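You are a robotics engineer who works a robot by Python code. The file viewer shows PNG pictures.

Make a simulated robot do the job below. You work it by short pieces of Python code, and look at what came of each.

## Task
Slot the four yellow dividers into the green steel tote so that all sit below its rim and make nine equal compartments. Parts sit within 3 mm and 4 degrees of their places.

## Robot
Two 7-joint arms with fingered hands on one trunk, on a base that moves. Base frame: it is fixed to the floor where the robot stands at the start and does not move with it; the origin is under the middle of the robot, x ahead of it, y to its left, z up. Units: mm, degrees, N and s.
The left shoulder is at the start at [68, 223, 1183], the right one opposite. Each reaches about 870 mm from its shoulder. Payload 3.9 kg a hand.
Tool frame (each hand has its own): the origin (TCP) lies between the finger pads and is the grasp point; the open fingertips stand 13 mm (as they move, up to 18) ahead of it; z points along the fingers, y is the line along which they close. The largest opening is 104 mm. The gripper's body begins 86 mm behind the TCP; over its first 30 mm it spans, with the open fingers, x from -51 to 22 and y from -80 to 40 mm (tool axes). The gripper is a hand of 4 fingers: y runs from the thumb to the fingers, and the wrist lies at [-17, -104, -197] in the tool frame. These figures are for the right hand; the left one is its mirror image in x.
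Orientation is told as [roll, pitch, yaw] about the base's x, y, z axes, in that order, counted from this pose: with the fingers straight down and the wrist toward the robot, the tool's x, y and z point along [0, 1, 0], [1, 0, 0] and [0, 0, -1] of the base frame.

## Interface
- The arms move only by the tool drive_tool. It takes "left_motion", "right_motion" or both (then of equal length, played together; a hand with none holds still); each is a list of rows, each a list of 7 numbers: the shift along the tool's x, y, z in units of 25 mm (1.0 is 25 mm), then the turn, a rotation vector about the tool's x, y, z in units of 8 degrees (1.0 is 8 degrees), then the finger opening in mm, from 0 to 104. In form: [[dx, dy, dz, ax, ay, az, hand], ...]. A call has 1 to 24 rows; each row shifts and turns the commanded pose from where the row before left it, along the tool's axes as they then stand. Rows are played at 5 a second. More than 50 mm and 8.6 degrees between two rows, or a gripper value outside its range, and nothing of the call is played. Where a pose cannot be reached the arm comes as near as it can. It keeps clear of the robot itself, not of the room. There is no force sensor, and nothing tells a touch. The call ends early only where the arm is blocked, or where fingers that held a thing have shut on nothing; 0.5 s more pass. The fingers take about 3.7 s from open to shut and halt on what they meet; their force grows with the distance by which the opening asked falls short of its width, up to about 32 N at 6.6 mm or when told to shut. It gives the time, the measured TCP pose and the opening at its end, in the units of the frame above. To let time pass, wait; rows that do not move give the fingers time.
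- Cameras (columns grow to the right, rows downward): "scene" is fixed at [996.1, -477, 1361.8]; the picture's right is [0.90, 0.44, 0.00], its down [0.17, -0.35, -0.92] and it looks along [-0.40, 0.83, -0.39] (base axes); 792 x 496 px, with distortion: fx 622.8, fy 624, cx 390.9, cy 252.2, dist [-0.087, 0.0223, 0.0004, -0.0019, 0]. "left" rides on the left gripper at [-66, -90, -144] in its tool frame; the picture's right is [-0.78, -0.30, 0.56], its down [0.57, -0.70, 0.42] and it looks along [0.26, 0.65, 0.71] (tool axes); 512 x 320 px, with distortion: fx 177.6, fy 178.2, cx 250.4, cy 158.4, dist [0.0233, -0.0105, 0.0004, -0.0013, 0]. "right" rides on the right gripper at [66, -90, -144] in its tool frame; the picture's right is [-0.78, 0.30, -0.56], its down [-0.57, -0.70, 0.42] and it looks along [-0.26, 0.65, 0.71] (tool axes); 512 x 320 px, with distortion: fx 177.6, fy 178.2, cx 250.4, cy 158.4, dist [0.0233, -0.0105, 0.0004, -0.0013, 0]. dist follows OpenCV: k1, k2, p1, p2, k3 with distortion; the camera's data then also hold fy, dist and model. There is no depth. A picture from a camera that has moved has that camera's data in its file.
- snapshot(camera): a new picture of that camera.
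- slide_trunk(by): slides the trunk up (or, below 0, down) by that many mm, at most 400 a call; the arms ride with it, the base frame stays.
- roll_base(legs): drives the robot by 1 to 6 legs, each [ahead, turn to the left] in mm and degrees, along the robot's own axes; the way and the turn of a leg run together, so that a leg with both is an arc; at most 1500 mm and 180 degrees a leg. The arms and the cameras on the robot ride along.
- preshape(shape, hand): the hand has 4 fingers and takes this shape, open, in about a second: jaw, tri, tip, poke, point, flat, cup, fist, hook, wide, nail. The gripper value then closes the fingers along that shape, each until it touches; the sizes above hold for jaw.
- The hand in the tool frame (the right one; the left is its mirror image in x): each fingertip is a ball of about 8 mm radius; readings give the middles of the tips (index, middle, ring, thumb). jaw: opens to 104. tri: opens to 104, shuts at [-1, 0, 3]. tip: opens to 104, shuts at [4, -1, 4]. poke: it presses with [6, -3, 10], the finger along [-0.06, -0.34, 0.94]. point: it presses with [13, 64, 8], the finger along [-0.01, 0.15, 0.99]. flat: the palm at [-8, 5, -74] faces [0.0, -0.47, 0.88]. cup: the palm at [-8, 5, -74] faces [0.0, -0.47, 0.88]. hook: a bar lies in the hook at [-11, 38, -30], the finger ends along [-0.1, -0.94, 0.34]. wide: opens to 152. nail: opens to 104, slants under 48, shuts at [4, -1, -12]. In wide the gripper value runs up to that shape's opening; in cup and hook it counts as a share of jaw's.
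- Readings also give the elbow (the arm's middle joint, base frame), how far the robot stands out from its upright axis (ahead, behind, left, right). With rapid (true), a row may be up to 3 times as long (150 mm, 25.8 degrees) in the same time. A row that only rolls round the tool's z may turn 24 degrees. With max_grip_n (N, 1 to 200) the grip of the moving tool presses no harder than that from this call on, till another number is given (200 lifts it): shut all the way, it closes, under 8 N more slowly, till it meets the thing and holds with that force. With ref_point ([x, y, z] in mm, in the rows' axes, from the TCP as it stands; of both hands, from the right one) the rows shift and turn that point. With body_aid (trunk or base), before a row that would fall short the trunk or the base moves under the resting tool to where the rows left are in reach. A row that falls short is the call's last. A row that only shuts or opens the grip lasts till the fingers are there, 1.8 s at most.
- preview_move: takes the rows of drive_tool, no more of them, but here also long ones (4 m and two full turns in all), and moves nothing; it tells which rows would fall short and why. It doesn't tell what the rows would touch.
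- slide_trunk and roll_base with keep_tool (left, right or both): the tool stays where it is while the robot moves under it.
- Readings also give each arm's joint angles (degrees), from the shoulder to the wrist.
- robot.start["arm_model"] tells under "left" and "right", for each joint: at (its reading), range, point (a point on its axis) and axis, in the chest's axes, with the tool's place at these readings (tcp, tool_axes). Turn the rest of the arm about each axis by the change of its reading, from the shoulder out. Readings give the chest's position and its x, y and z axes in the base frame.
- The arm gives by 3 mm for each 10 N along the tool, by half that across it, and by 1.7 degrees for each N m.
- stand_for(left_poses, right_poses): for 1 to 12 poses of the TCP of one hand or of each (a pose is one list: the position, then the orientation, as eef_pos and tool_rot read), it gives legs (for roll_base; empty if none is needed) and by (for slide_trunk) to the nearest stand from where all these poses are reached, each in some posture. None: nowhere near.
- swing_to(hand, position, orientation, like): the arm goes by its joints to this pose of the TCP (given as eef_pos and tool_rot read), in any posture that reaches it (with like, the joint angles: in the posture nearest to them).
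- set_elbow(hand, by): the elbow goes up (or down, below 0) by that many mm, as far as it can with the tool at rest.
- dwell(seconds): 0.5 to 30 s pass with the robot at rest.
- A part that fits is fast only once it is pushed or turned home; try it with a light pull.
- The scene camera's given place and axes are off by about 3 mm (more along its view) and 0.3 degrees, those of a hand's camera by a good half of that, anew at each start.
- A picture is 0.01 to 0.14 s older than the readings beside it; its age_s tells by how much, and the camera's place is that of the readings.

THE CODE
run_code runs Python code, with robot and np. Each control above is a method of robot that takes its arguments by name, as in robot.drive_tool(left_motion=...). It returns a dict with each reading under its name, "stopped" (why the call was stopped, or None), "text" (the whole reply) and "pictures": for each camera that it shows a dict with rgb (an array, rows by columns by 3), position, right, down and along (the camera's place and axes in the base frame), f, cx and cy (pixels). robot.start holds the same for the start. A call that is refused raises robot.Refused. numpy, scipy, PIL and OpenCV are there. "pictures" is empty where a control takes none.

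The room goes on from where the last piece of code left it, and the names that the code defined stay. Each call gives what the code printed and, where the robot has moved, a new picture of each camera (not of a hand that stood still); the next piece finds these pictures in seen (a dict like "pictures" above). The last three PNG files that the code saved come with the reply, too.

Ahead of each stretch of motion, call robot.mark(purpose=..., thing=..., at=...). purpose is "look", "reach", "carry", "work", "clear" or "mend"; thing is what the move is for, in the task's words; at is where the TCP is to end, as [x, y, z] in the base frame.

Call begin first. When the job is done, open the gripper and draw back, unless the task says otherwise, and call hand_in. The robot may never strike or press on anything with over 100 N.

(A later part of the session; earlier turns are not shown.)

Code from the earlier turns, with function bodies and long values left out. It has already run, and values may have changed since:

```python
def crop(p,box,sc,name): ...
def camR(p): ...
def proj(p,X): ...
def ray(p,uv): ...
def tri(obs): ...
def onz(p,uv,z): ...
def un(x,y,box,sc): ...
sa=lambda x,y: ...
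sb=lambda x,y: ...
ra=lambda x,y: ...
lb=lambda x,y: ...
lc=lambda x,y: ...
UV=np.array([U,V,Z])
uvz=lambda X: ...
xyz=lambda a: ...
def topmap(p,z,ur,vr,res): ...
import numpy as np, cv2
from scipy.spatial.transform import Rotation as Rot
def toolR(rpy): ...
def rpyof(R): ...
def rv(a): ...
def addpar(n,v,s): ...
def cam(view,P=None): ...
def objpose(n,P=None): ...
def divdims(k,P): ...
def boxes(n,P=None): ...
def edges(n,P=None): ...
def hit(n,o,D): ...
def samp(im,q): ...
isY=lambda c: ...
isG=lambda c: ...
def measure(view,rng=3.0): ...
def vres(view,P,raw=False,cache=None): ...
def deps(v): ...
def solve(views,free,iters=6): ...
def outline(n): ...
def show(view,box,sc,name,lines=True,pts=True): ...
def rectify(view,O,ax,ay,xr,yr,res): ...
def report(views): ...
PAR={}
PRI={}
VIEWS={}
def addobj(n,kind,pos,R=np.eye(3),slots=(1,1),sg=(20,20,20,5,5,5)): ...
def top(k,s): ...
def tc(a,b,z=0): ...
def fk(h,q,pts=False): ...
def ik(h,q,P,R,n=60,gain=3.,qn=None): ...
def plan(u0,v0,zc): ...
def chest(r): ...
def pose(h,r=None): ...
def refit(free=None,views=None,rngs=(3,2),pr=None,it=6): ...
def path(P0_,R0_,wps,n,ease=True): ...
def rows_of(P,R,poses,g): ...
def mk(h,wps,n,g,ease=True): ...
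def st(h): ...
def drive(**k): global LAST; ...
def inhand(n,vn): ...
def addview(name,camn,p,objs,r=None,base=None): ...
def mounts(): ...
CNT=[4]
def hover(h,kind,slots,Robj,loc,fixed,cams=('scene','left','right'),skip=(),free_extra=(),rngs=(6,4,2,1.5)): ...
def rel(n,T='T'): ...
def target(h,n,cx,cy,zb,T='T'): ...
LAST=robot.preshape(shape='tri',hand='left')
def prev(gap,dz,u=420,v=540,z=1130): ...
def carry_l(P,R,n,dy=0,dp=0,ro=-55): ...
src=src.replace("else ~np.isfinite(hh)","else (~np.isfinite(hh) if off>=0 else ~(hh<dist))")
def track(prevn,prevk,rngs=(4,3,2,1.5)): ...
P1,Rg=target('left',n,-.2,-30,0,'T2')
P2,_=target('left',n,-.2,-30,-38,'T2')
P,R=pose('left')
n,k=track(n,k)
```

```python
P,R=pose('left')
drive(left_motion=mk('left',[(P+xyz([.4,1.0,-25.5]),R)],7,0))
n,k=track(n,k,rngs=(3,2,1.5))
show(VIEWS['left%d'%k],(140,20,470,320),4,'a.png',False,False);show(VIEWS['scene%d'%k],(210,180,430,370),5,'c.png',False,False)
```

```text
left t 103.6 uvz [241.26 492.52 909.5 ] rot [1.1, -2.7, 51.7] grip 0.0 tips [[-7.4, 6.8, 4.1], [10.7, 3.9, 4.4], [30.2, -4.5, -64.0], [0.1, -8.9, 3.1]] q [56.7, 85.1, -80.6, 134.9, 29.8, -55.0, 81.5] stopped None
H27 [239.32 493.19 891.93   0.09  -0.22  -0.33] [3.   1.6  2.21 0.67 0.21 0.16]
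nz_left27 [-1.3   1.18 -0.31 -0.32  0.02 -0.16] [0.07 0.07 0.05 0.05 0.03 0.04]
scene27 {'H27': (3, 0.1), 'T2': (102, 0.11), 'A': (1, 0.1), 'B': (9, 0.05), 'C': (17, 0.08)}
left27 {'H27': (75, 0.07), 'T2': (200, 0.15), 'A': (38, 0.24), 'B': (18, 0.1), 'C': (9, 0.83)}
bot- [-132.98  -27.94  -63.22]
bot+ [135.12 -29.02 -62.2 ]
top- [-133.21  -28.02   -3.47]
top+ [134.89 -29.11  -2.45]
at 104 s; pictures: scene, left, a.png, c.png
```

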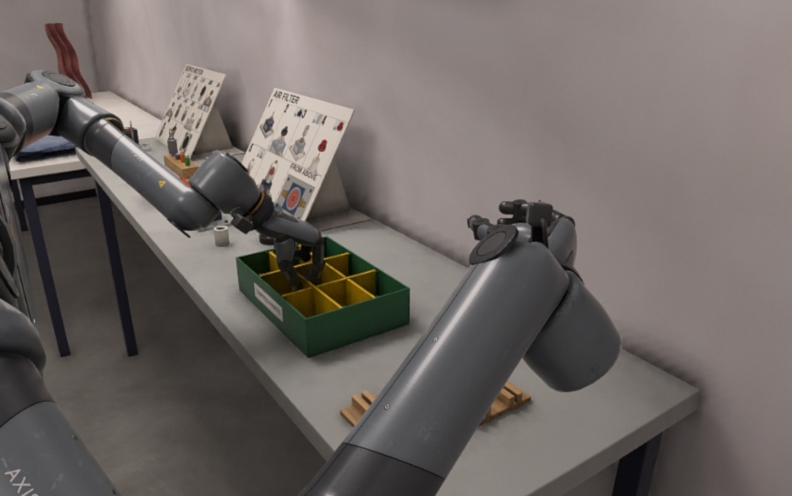

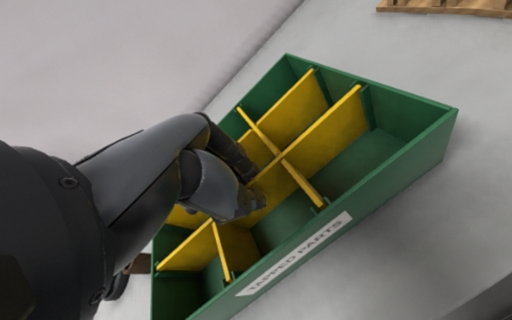

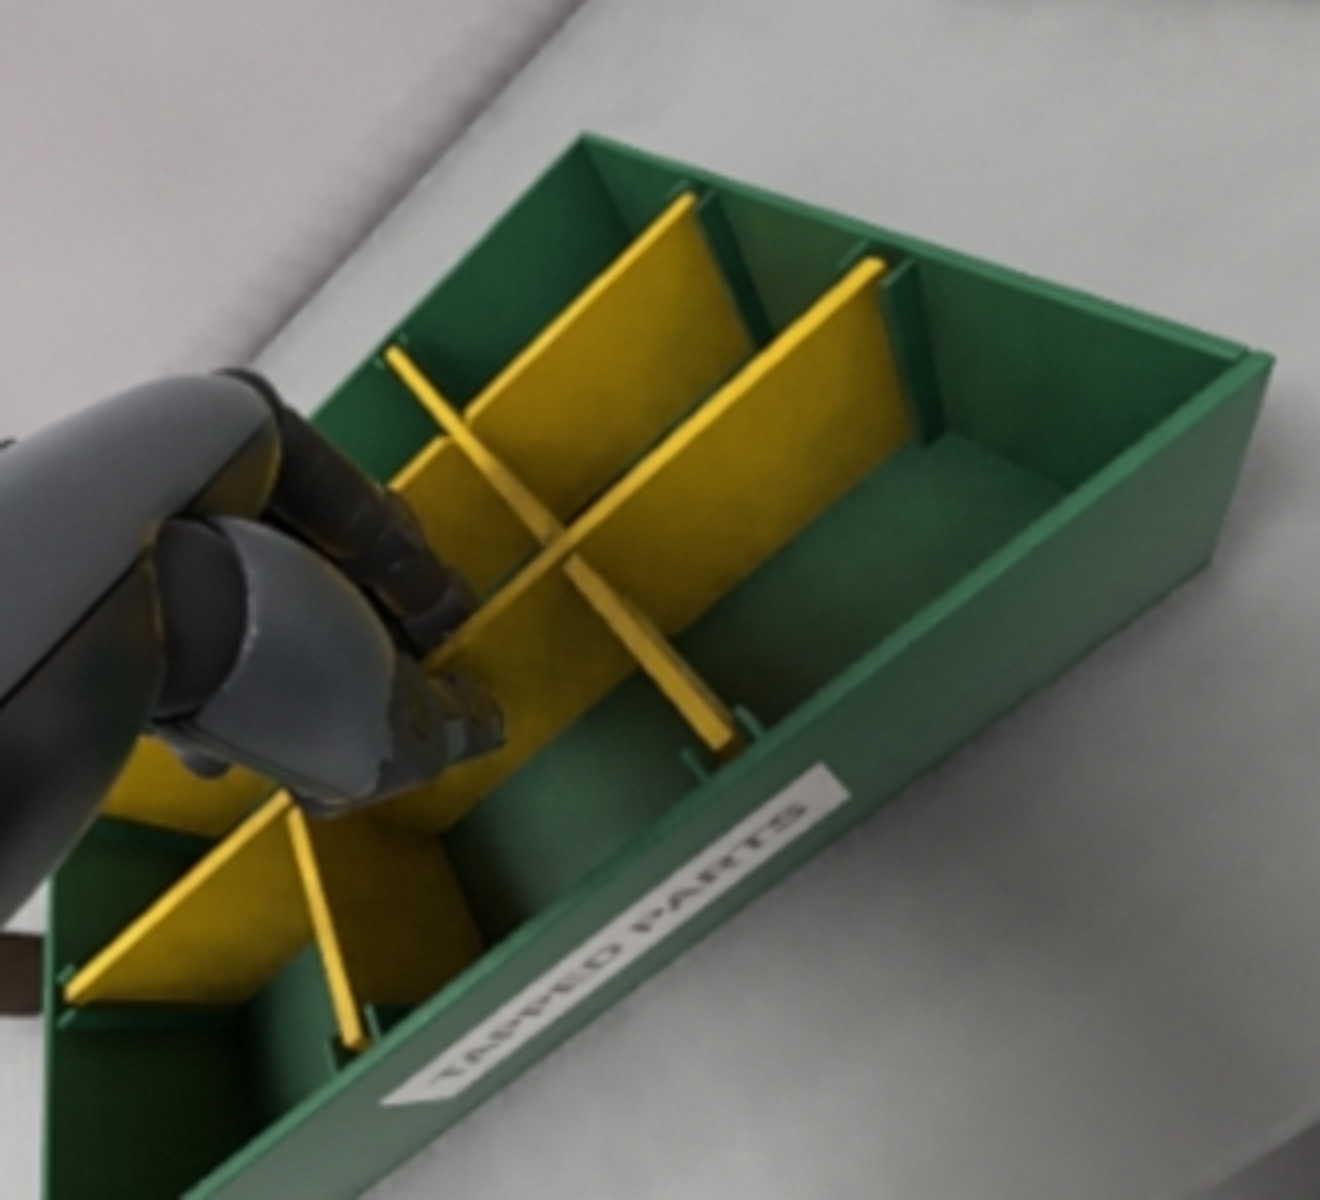

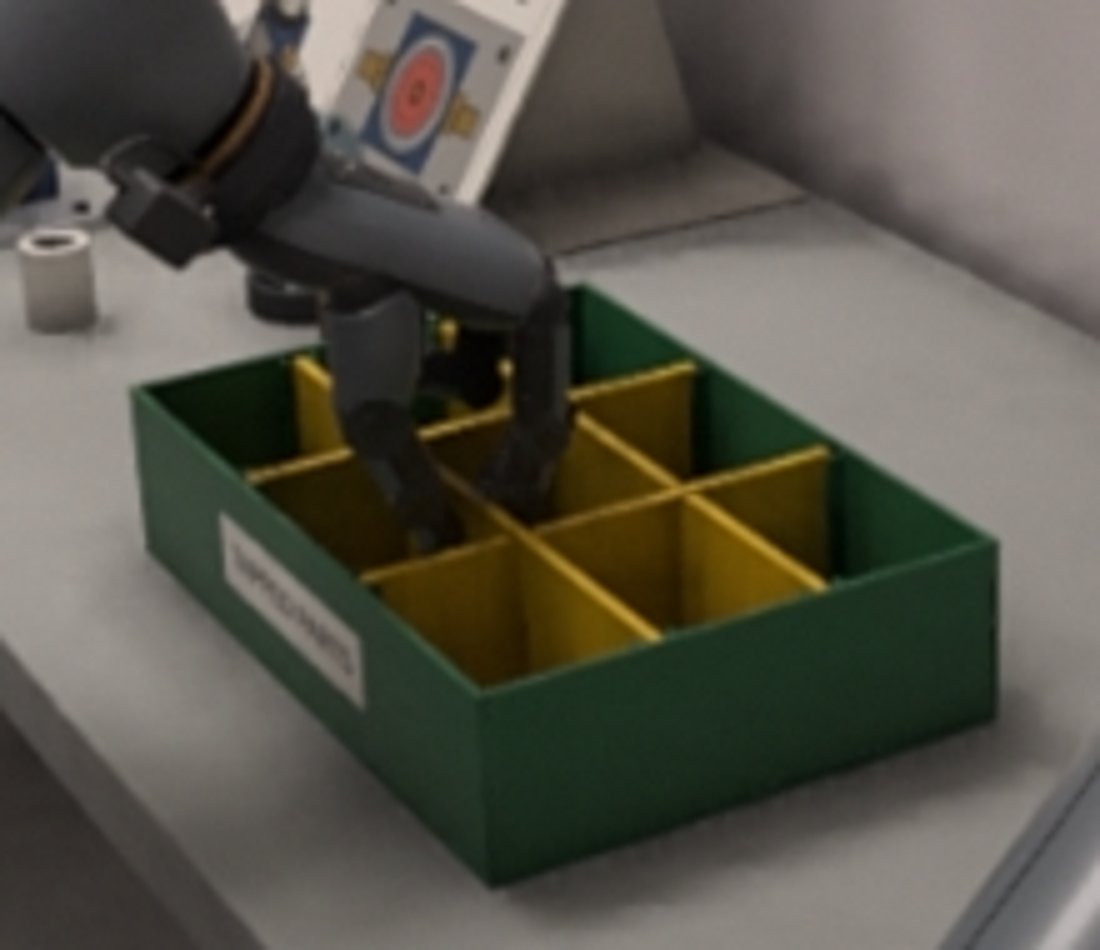

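```python
P,R=pose('left');a=uvz(P);Pe=xyz([140,530,1070])
robot.mark(purpose='clear',thing='long yellow divider',at=Pe.tolist())
drive(left_motion=[[0,0,0,0,0,0,26]])
rows=mk('left',[(xyz([a[0],a[1],980]),R),(Pe,R)],12,[26]*5+[60]*7)
t_=robot.preview_move(left_motion=rows)['text'];print(t_)
if t_.startswith('every row'): drive(left_motion=rows)
addobj('Tf','T',PAR['T2'][:3],sg=(3,3,.1,.01,.01,1))
addobj('Af','L',[238.4,551.7,893],sg=(1,3,3,2,2,1));addobj('Df','L',[238.4,491.7,893],slots=(-1,-1),sg=(1,3,3,2,2,1))
addobj('Bf','S',[283.4,521.7,893],R=rv([0,0,90]),slots=(1,-1),sg=(3,1,3,2,2,1));addobj('Cf','S',[193.4,521.7,893],R=rv([0,0,-90]),slots=(-1,1),sg=(3,1,3,2,2,1))
F_=['Tf','Af','Bf','Cf','Df']
for c in('scene','left','right'): addview(c+'f',c,robot.snapshot(camera=c)['pictures'][c],F_,LAST)
refit(free=F_+['nz_leftf','nz_rightf'],views=['scenef','leftf','rightf'],rngs=(3,2,1.5))
for n in F_[1:]: print(n);rel(n,'Tf')
show(VIEWS['leftf'],(230,40,500,300),5,'a.png',False,False);show(VIEWS['scenef'],(210,180,430,370),5,'c.png',False,False)
```

```text
left t 105.2 uvz [241.4  492.48 909.5 ] rot [1.1, -2.7, 51.8] grip 24.4 tips [[-9.1, 20.1, 4.3], [10.6, 19.8, 3.3], [30.0, -7.1, -54.8], [0.1, -21.9, 3.2]] q [56.6, 85.0, -80.6, 134.8, 29.7, -55.1, 81.6] stopped None
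every row is in reach
left fingertips at the last pose, as now bent (base frame): [[406.0, 400.0, 1065.0], [390.0, 412.0, 1066.0], [358.0, 401.0, 1124.0], [373.0, 373.0, 1065.0]]
left t 108.6 uvz [ 140.29  531.21 1067.3 ] rot [1.1, -2.7, 51.8] grip 61.2 tips [[-10.3, 38.2, 4.1], [12.0, 37.8, 4.4], [29.7, -7.7, -54.0], [0.1, -38.3, 2.8]] q [72.0, 104.4, -69.6, 131.0, 72.8, -52.0, 50.2] stopped None
Tf [238.92 521.49 924.8    0.     0.    -0.14] [0.3  0.17 0.09 0.01 0.01 0.06]
Af [238.4  551.67 892.21  -0.08   0.33  -0.13] [1.   0.5  1.06 0.17 0.56 0.25]
Bf [284.4  521.7  893.51   0.47  -0.14   0.18] [0.33 1.   0.63 0.56 0.14 0.19]
Cf [194.29 521.7  894.07   0.08   0.44   0.11] [0.31 1.   0.18 0.11 0.14 0.09]
Df [238.4  491.91 892.36   0.71   0.38  -0.13] [1.   0.32 1.03 0.13 0.58 0.15]
scenef {'Tf': (118, 0.12), 'Af': (9, 0.02), 'Bf': (9, 0.06), 'Cf': (16, 0.1), 'Df': (9, 0.03)}
leftf {'Tf': (245, 0.13), 'Af': (112, 0.05), 'Bf': (76, 0.05), 'Cf': (72, 0.09), 'Df': (132, 0.05)}
rightf {'Tf': (62, 0.32), 'Af': (4, 0.21), 'Bf': (2, 0.25), 'Cf': (22, 0.06), 'Df': (4, 0.27)}
Af
bot- [-134.82   30.11  -61.68]
bot+ [133.28  30.15 -63.24]
top- [-134.47   30.2    -1.93]
top+ [133.63  30.24  -3.49]
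Bf
bot- [ 46.05 -88.63 -61.89]
bot+ [ 45.05  89.77 -60.43]
top- [ 45.9  -89.13  -2.15]
top+ [44.9  89.28 -0.68]
Cf
bot- [-45.26  89.35 -60.47]
bot+ [-44.47 -89.06 -60.73]
top- [-44.8   89.27  -0.72]
top+ [-44.01 -89.15  -0.98]
Df
bot- [-134.7   -29.26  -61.41]
bot+ [133.4  -29.18 -63.21]
top- [-134.3   -29.99   -1.67]
top+ [133.8  -29.91  -3.47]
at 109 s; pictures: scene, left, a.png, c.png
```

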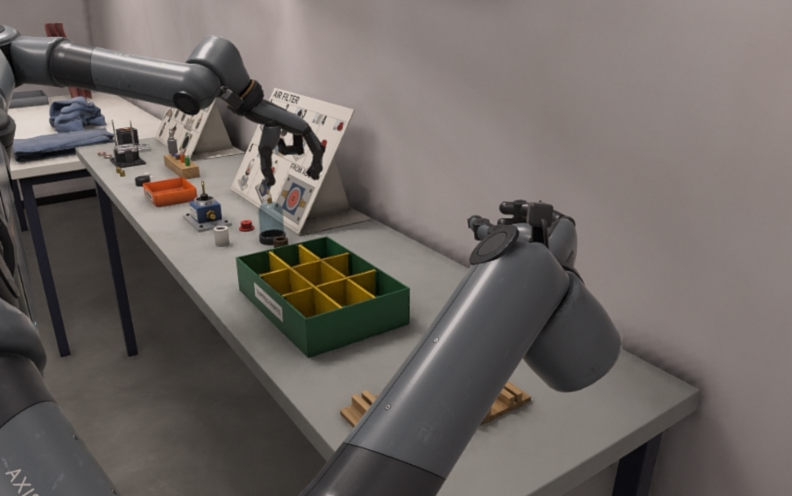

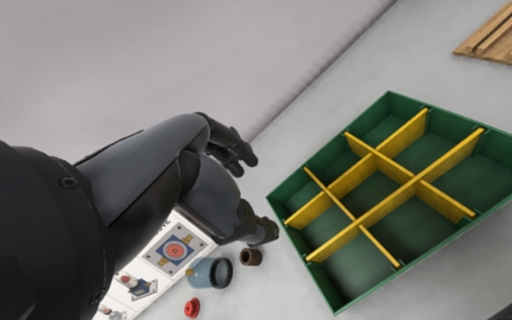

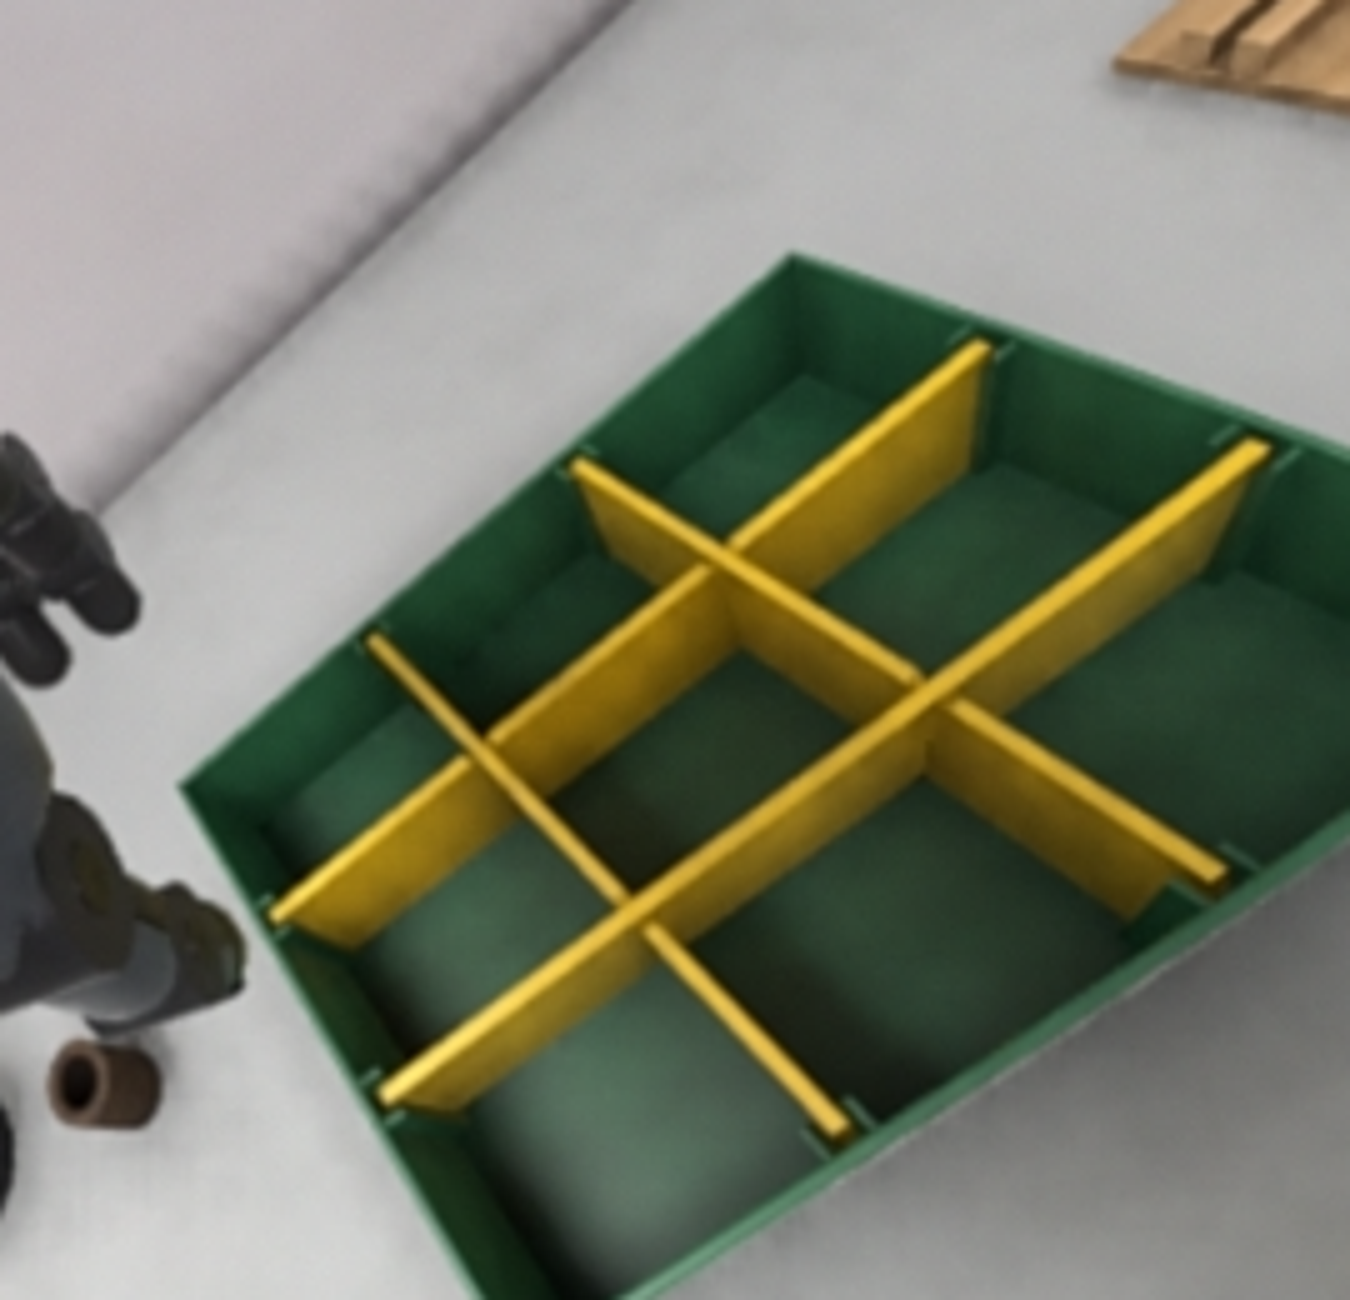

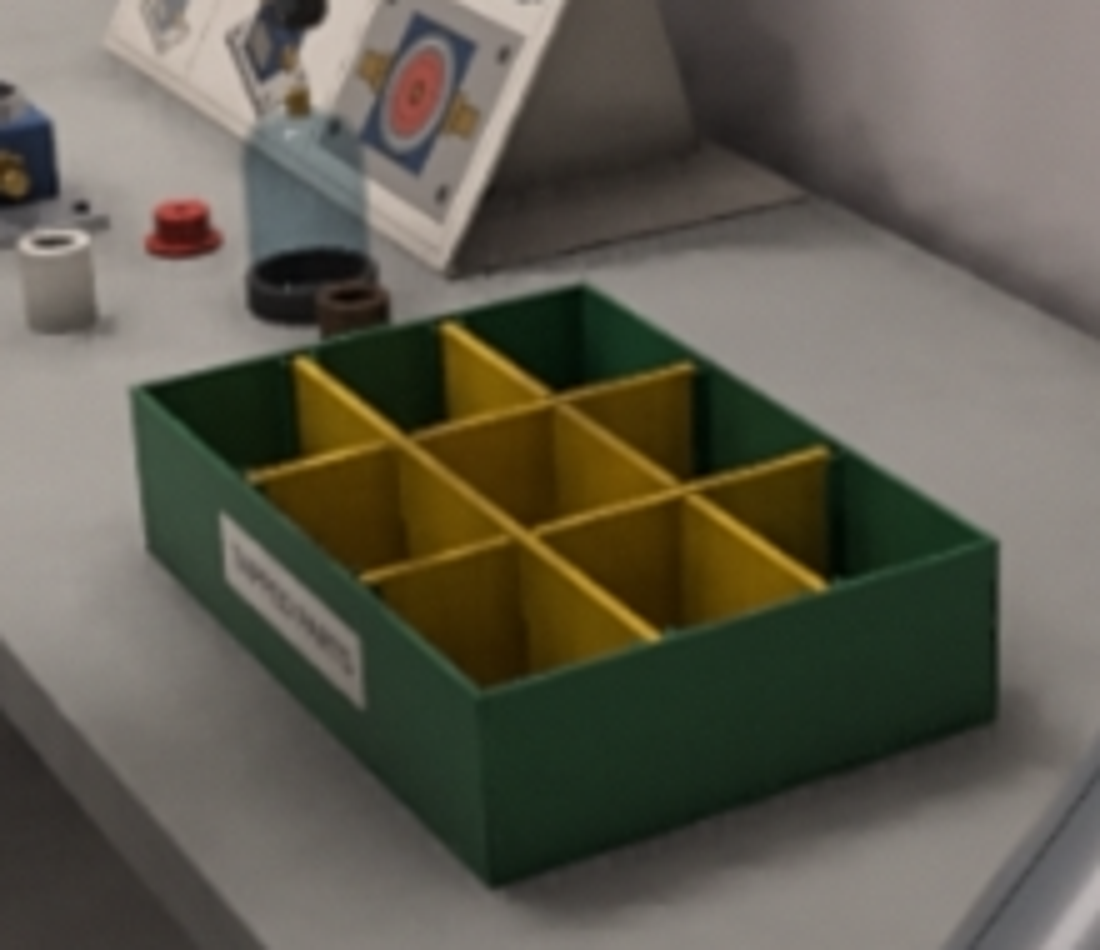

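Request:
hand_in()

```text
Handed in.
```

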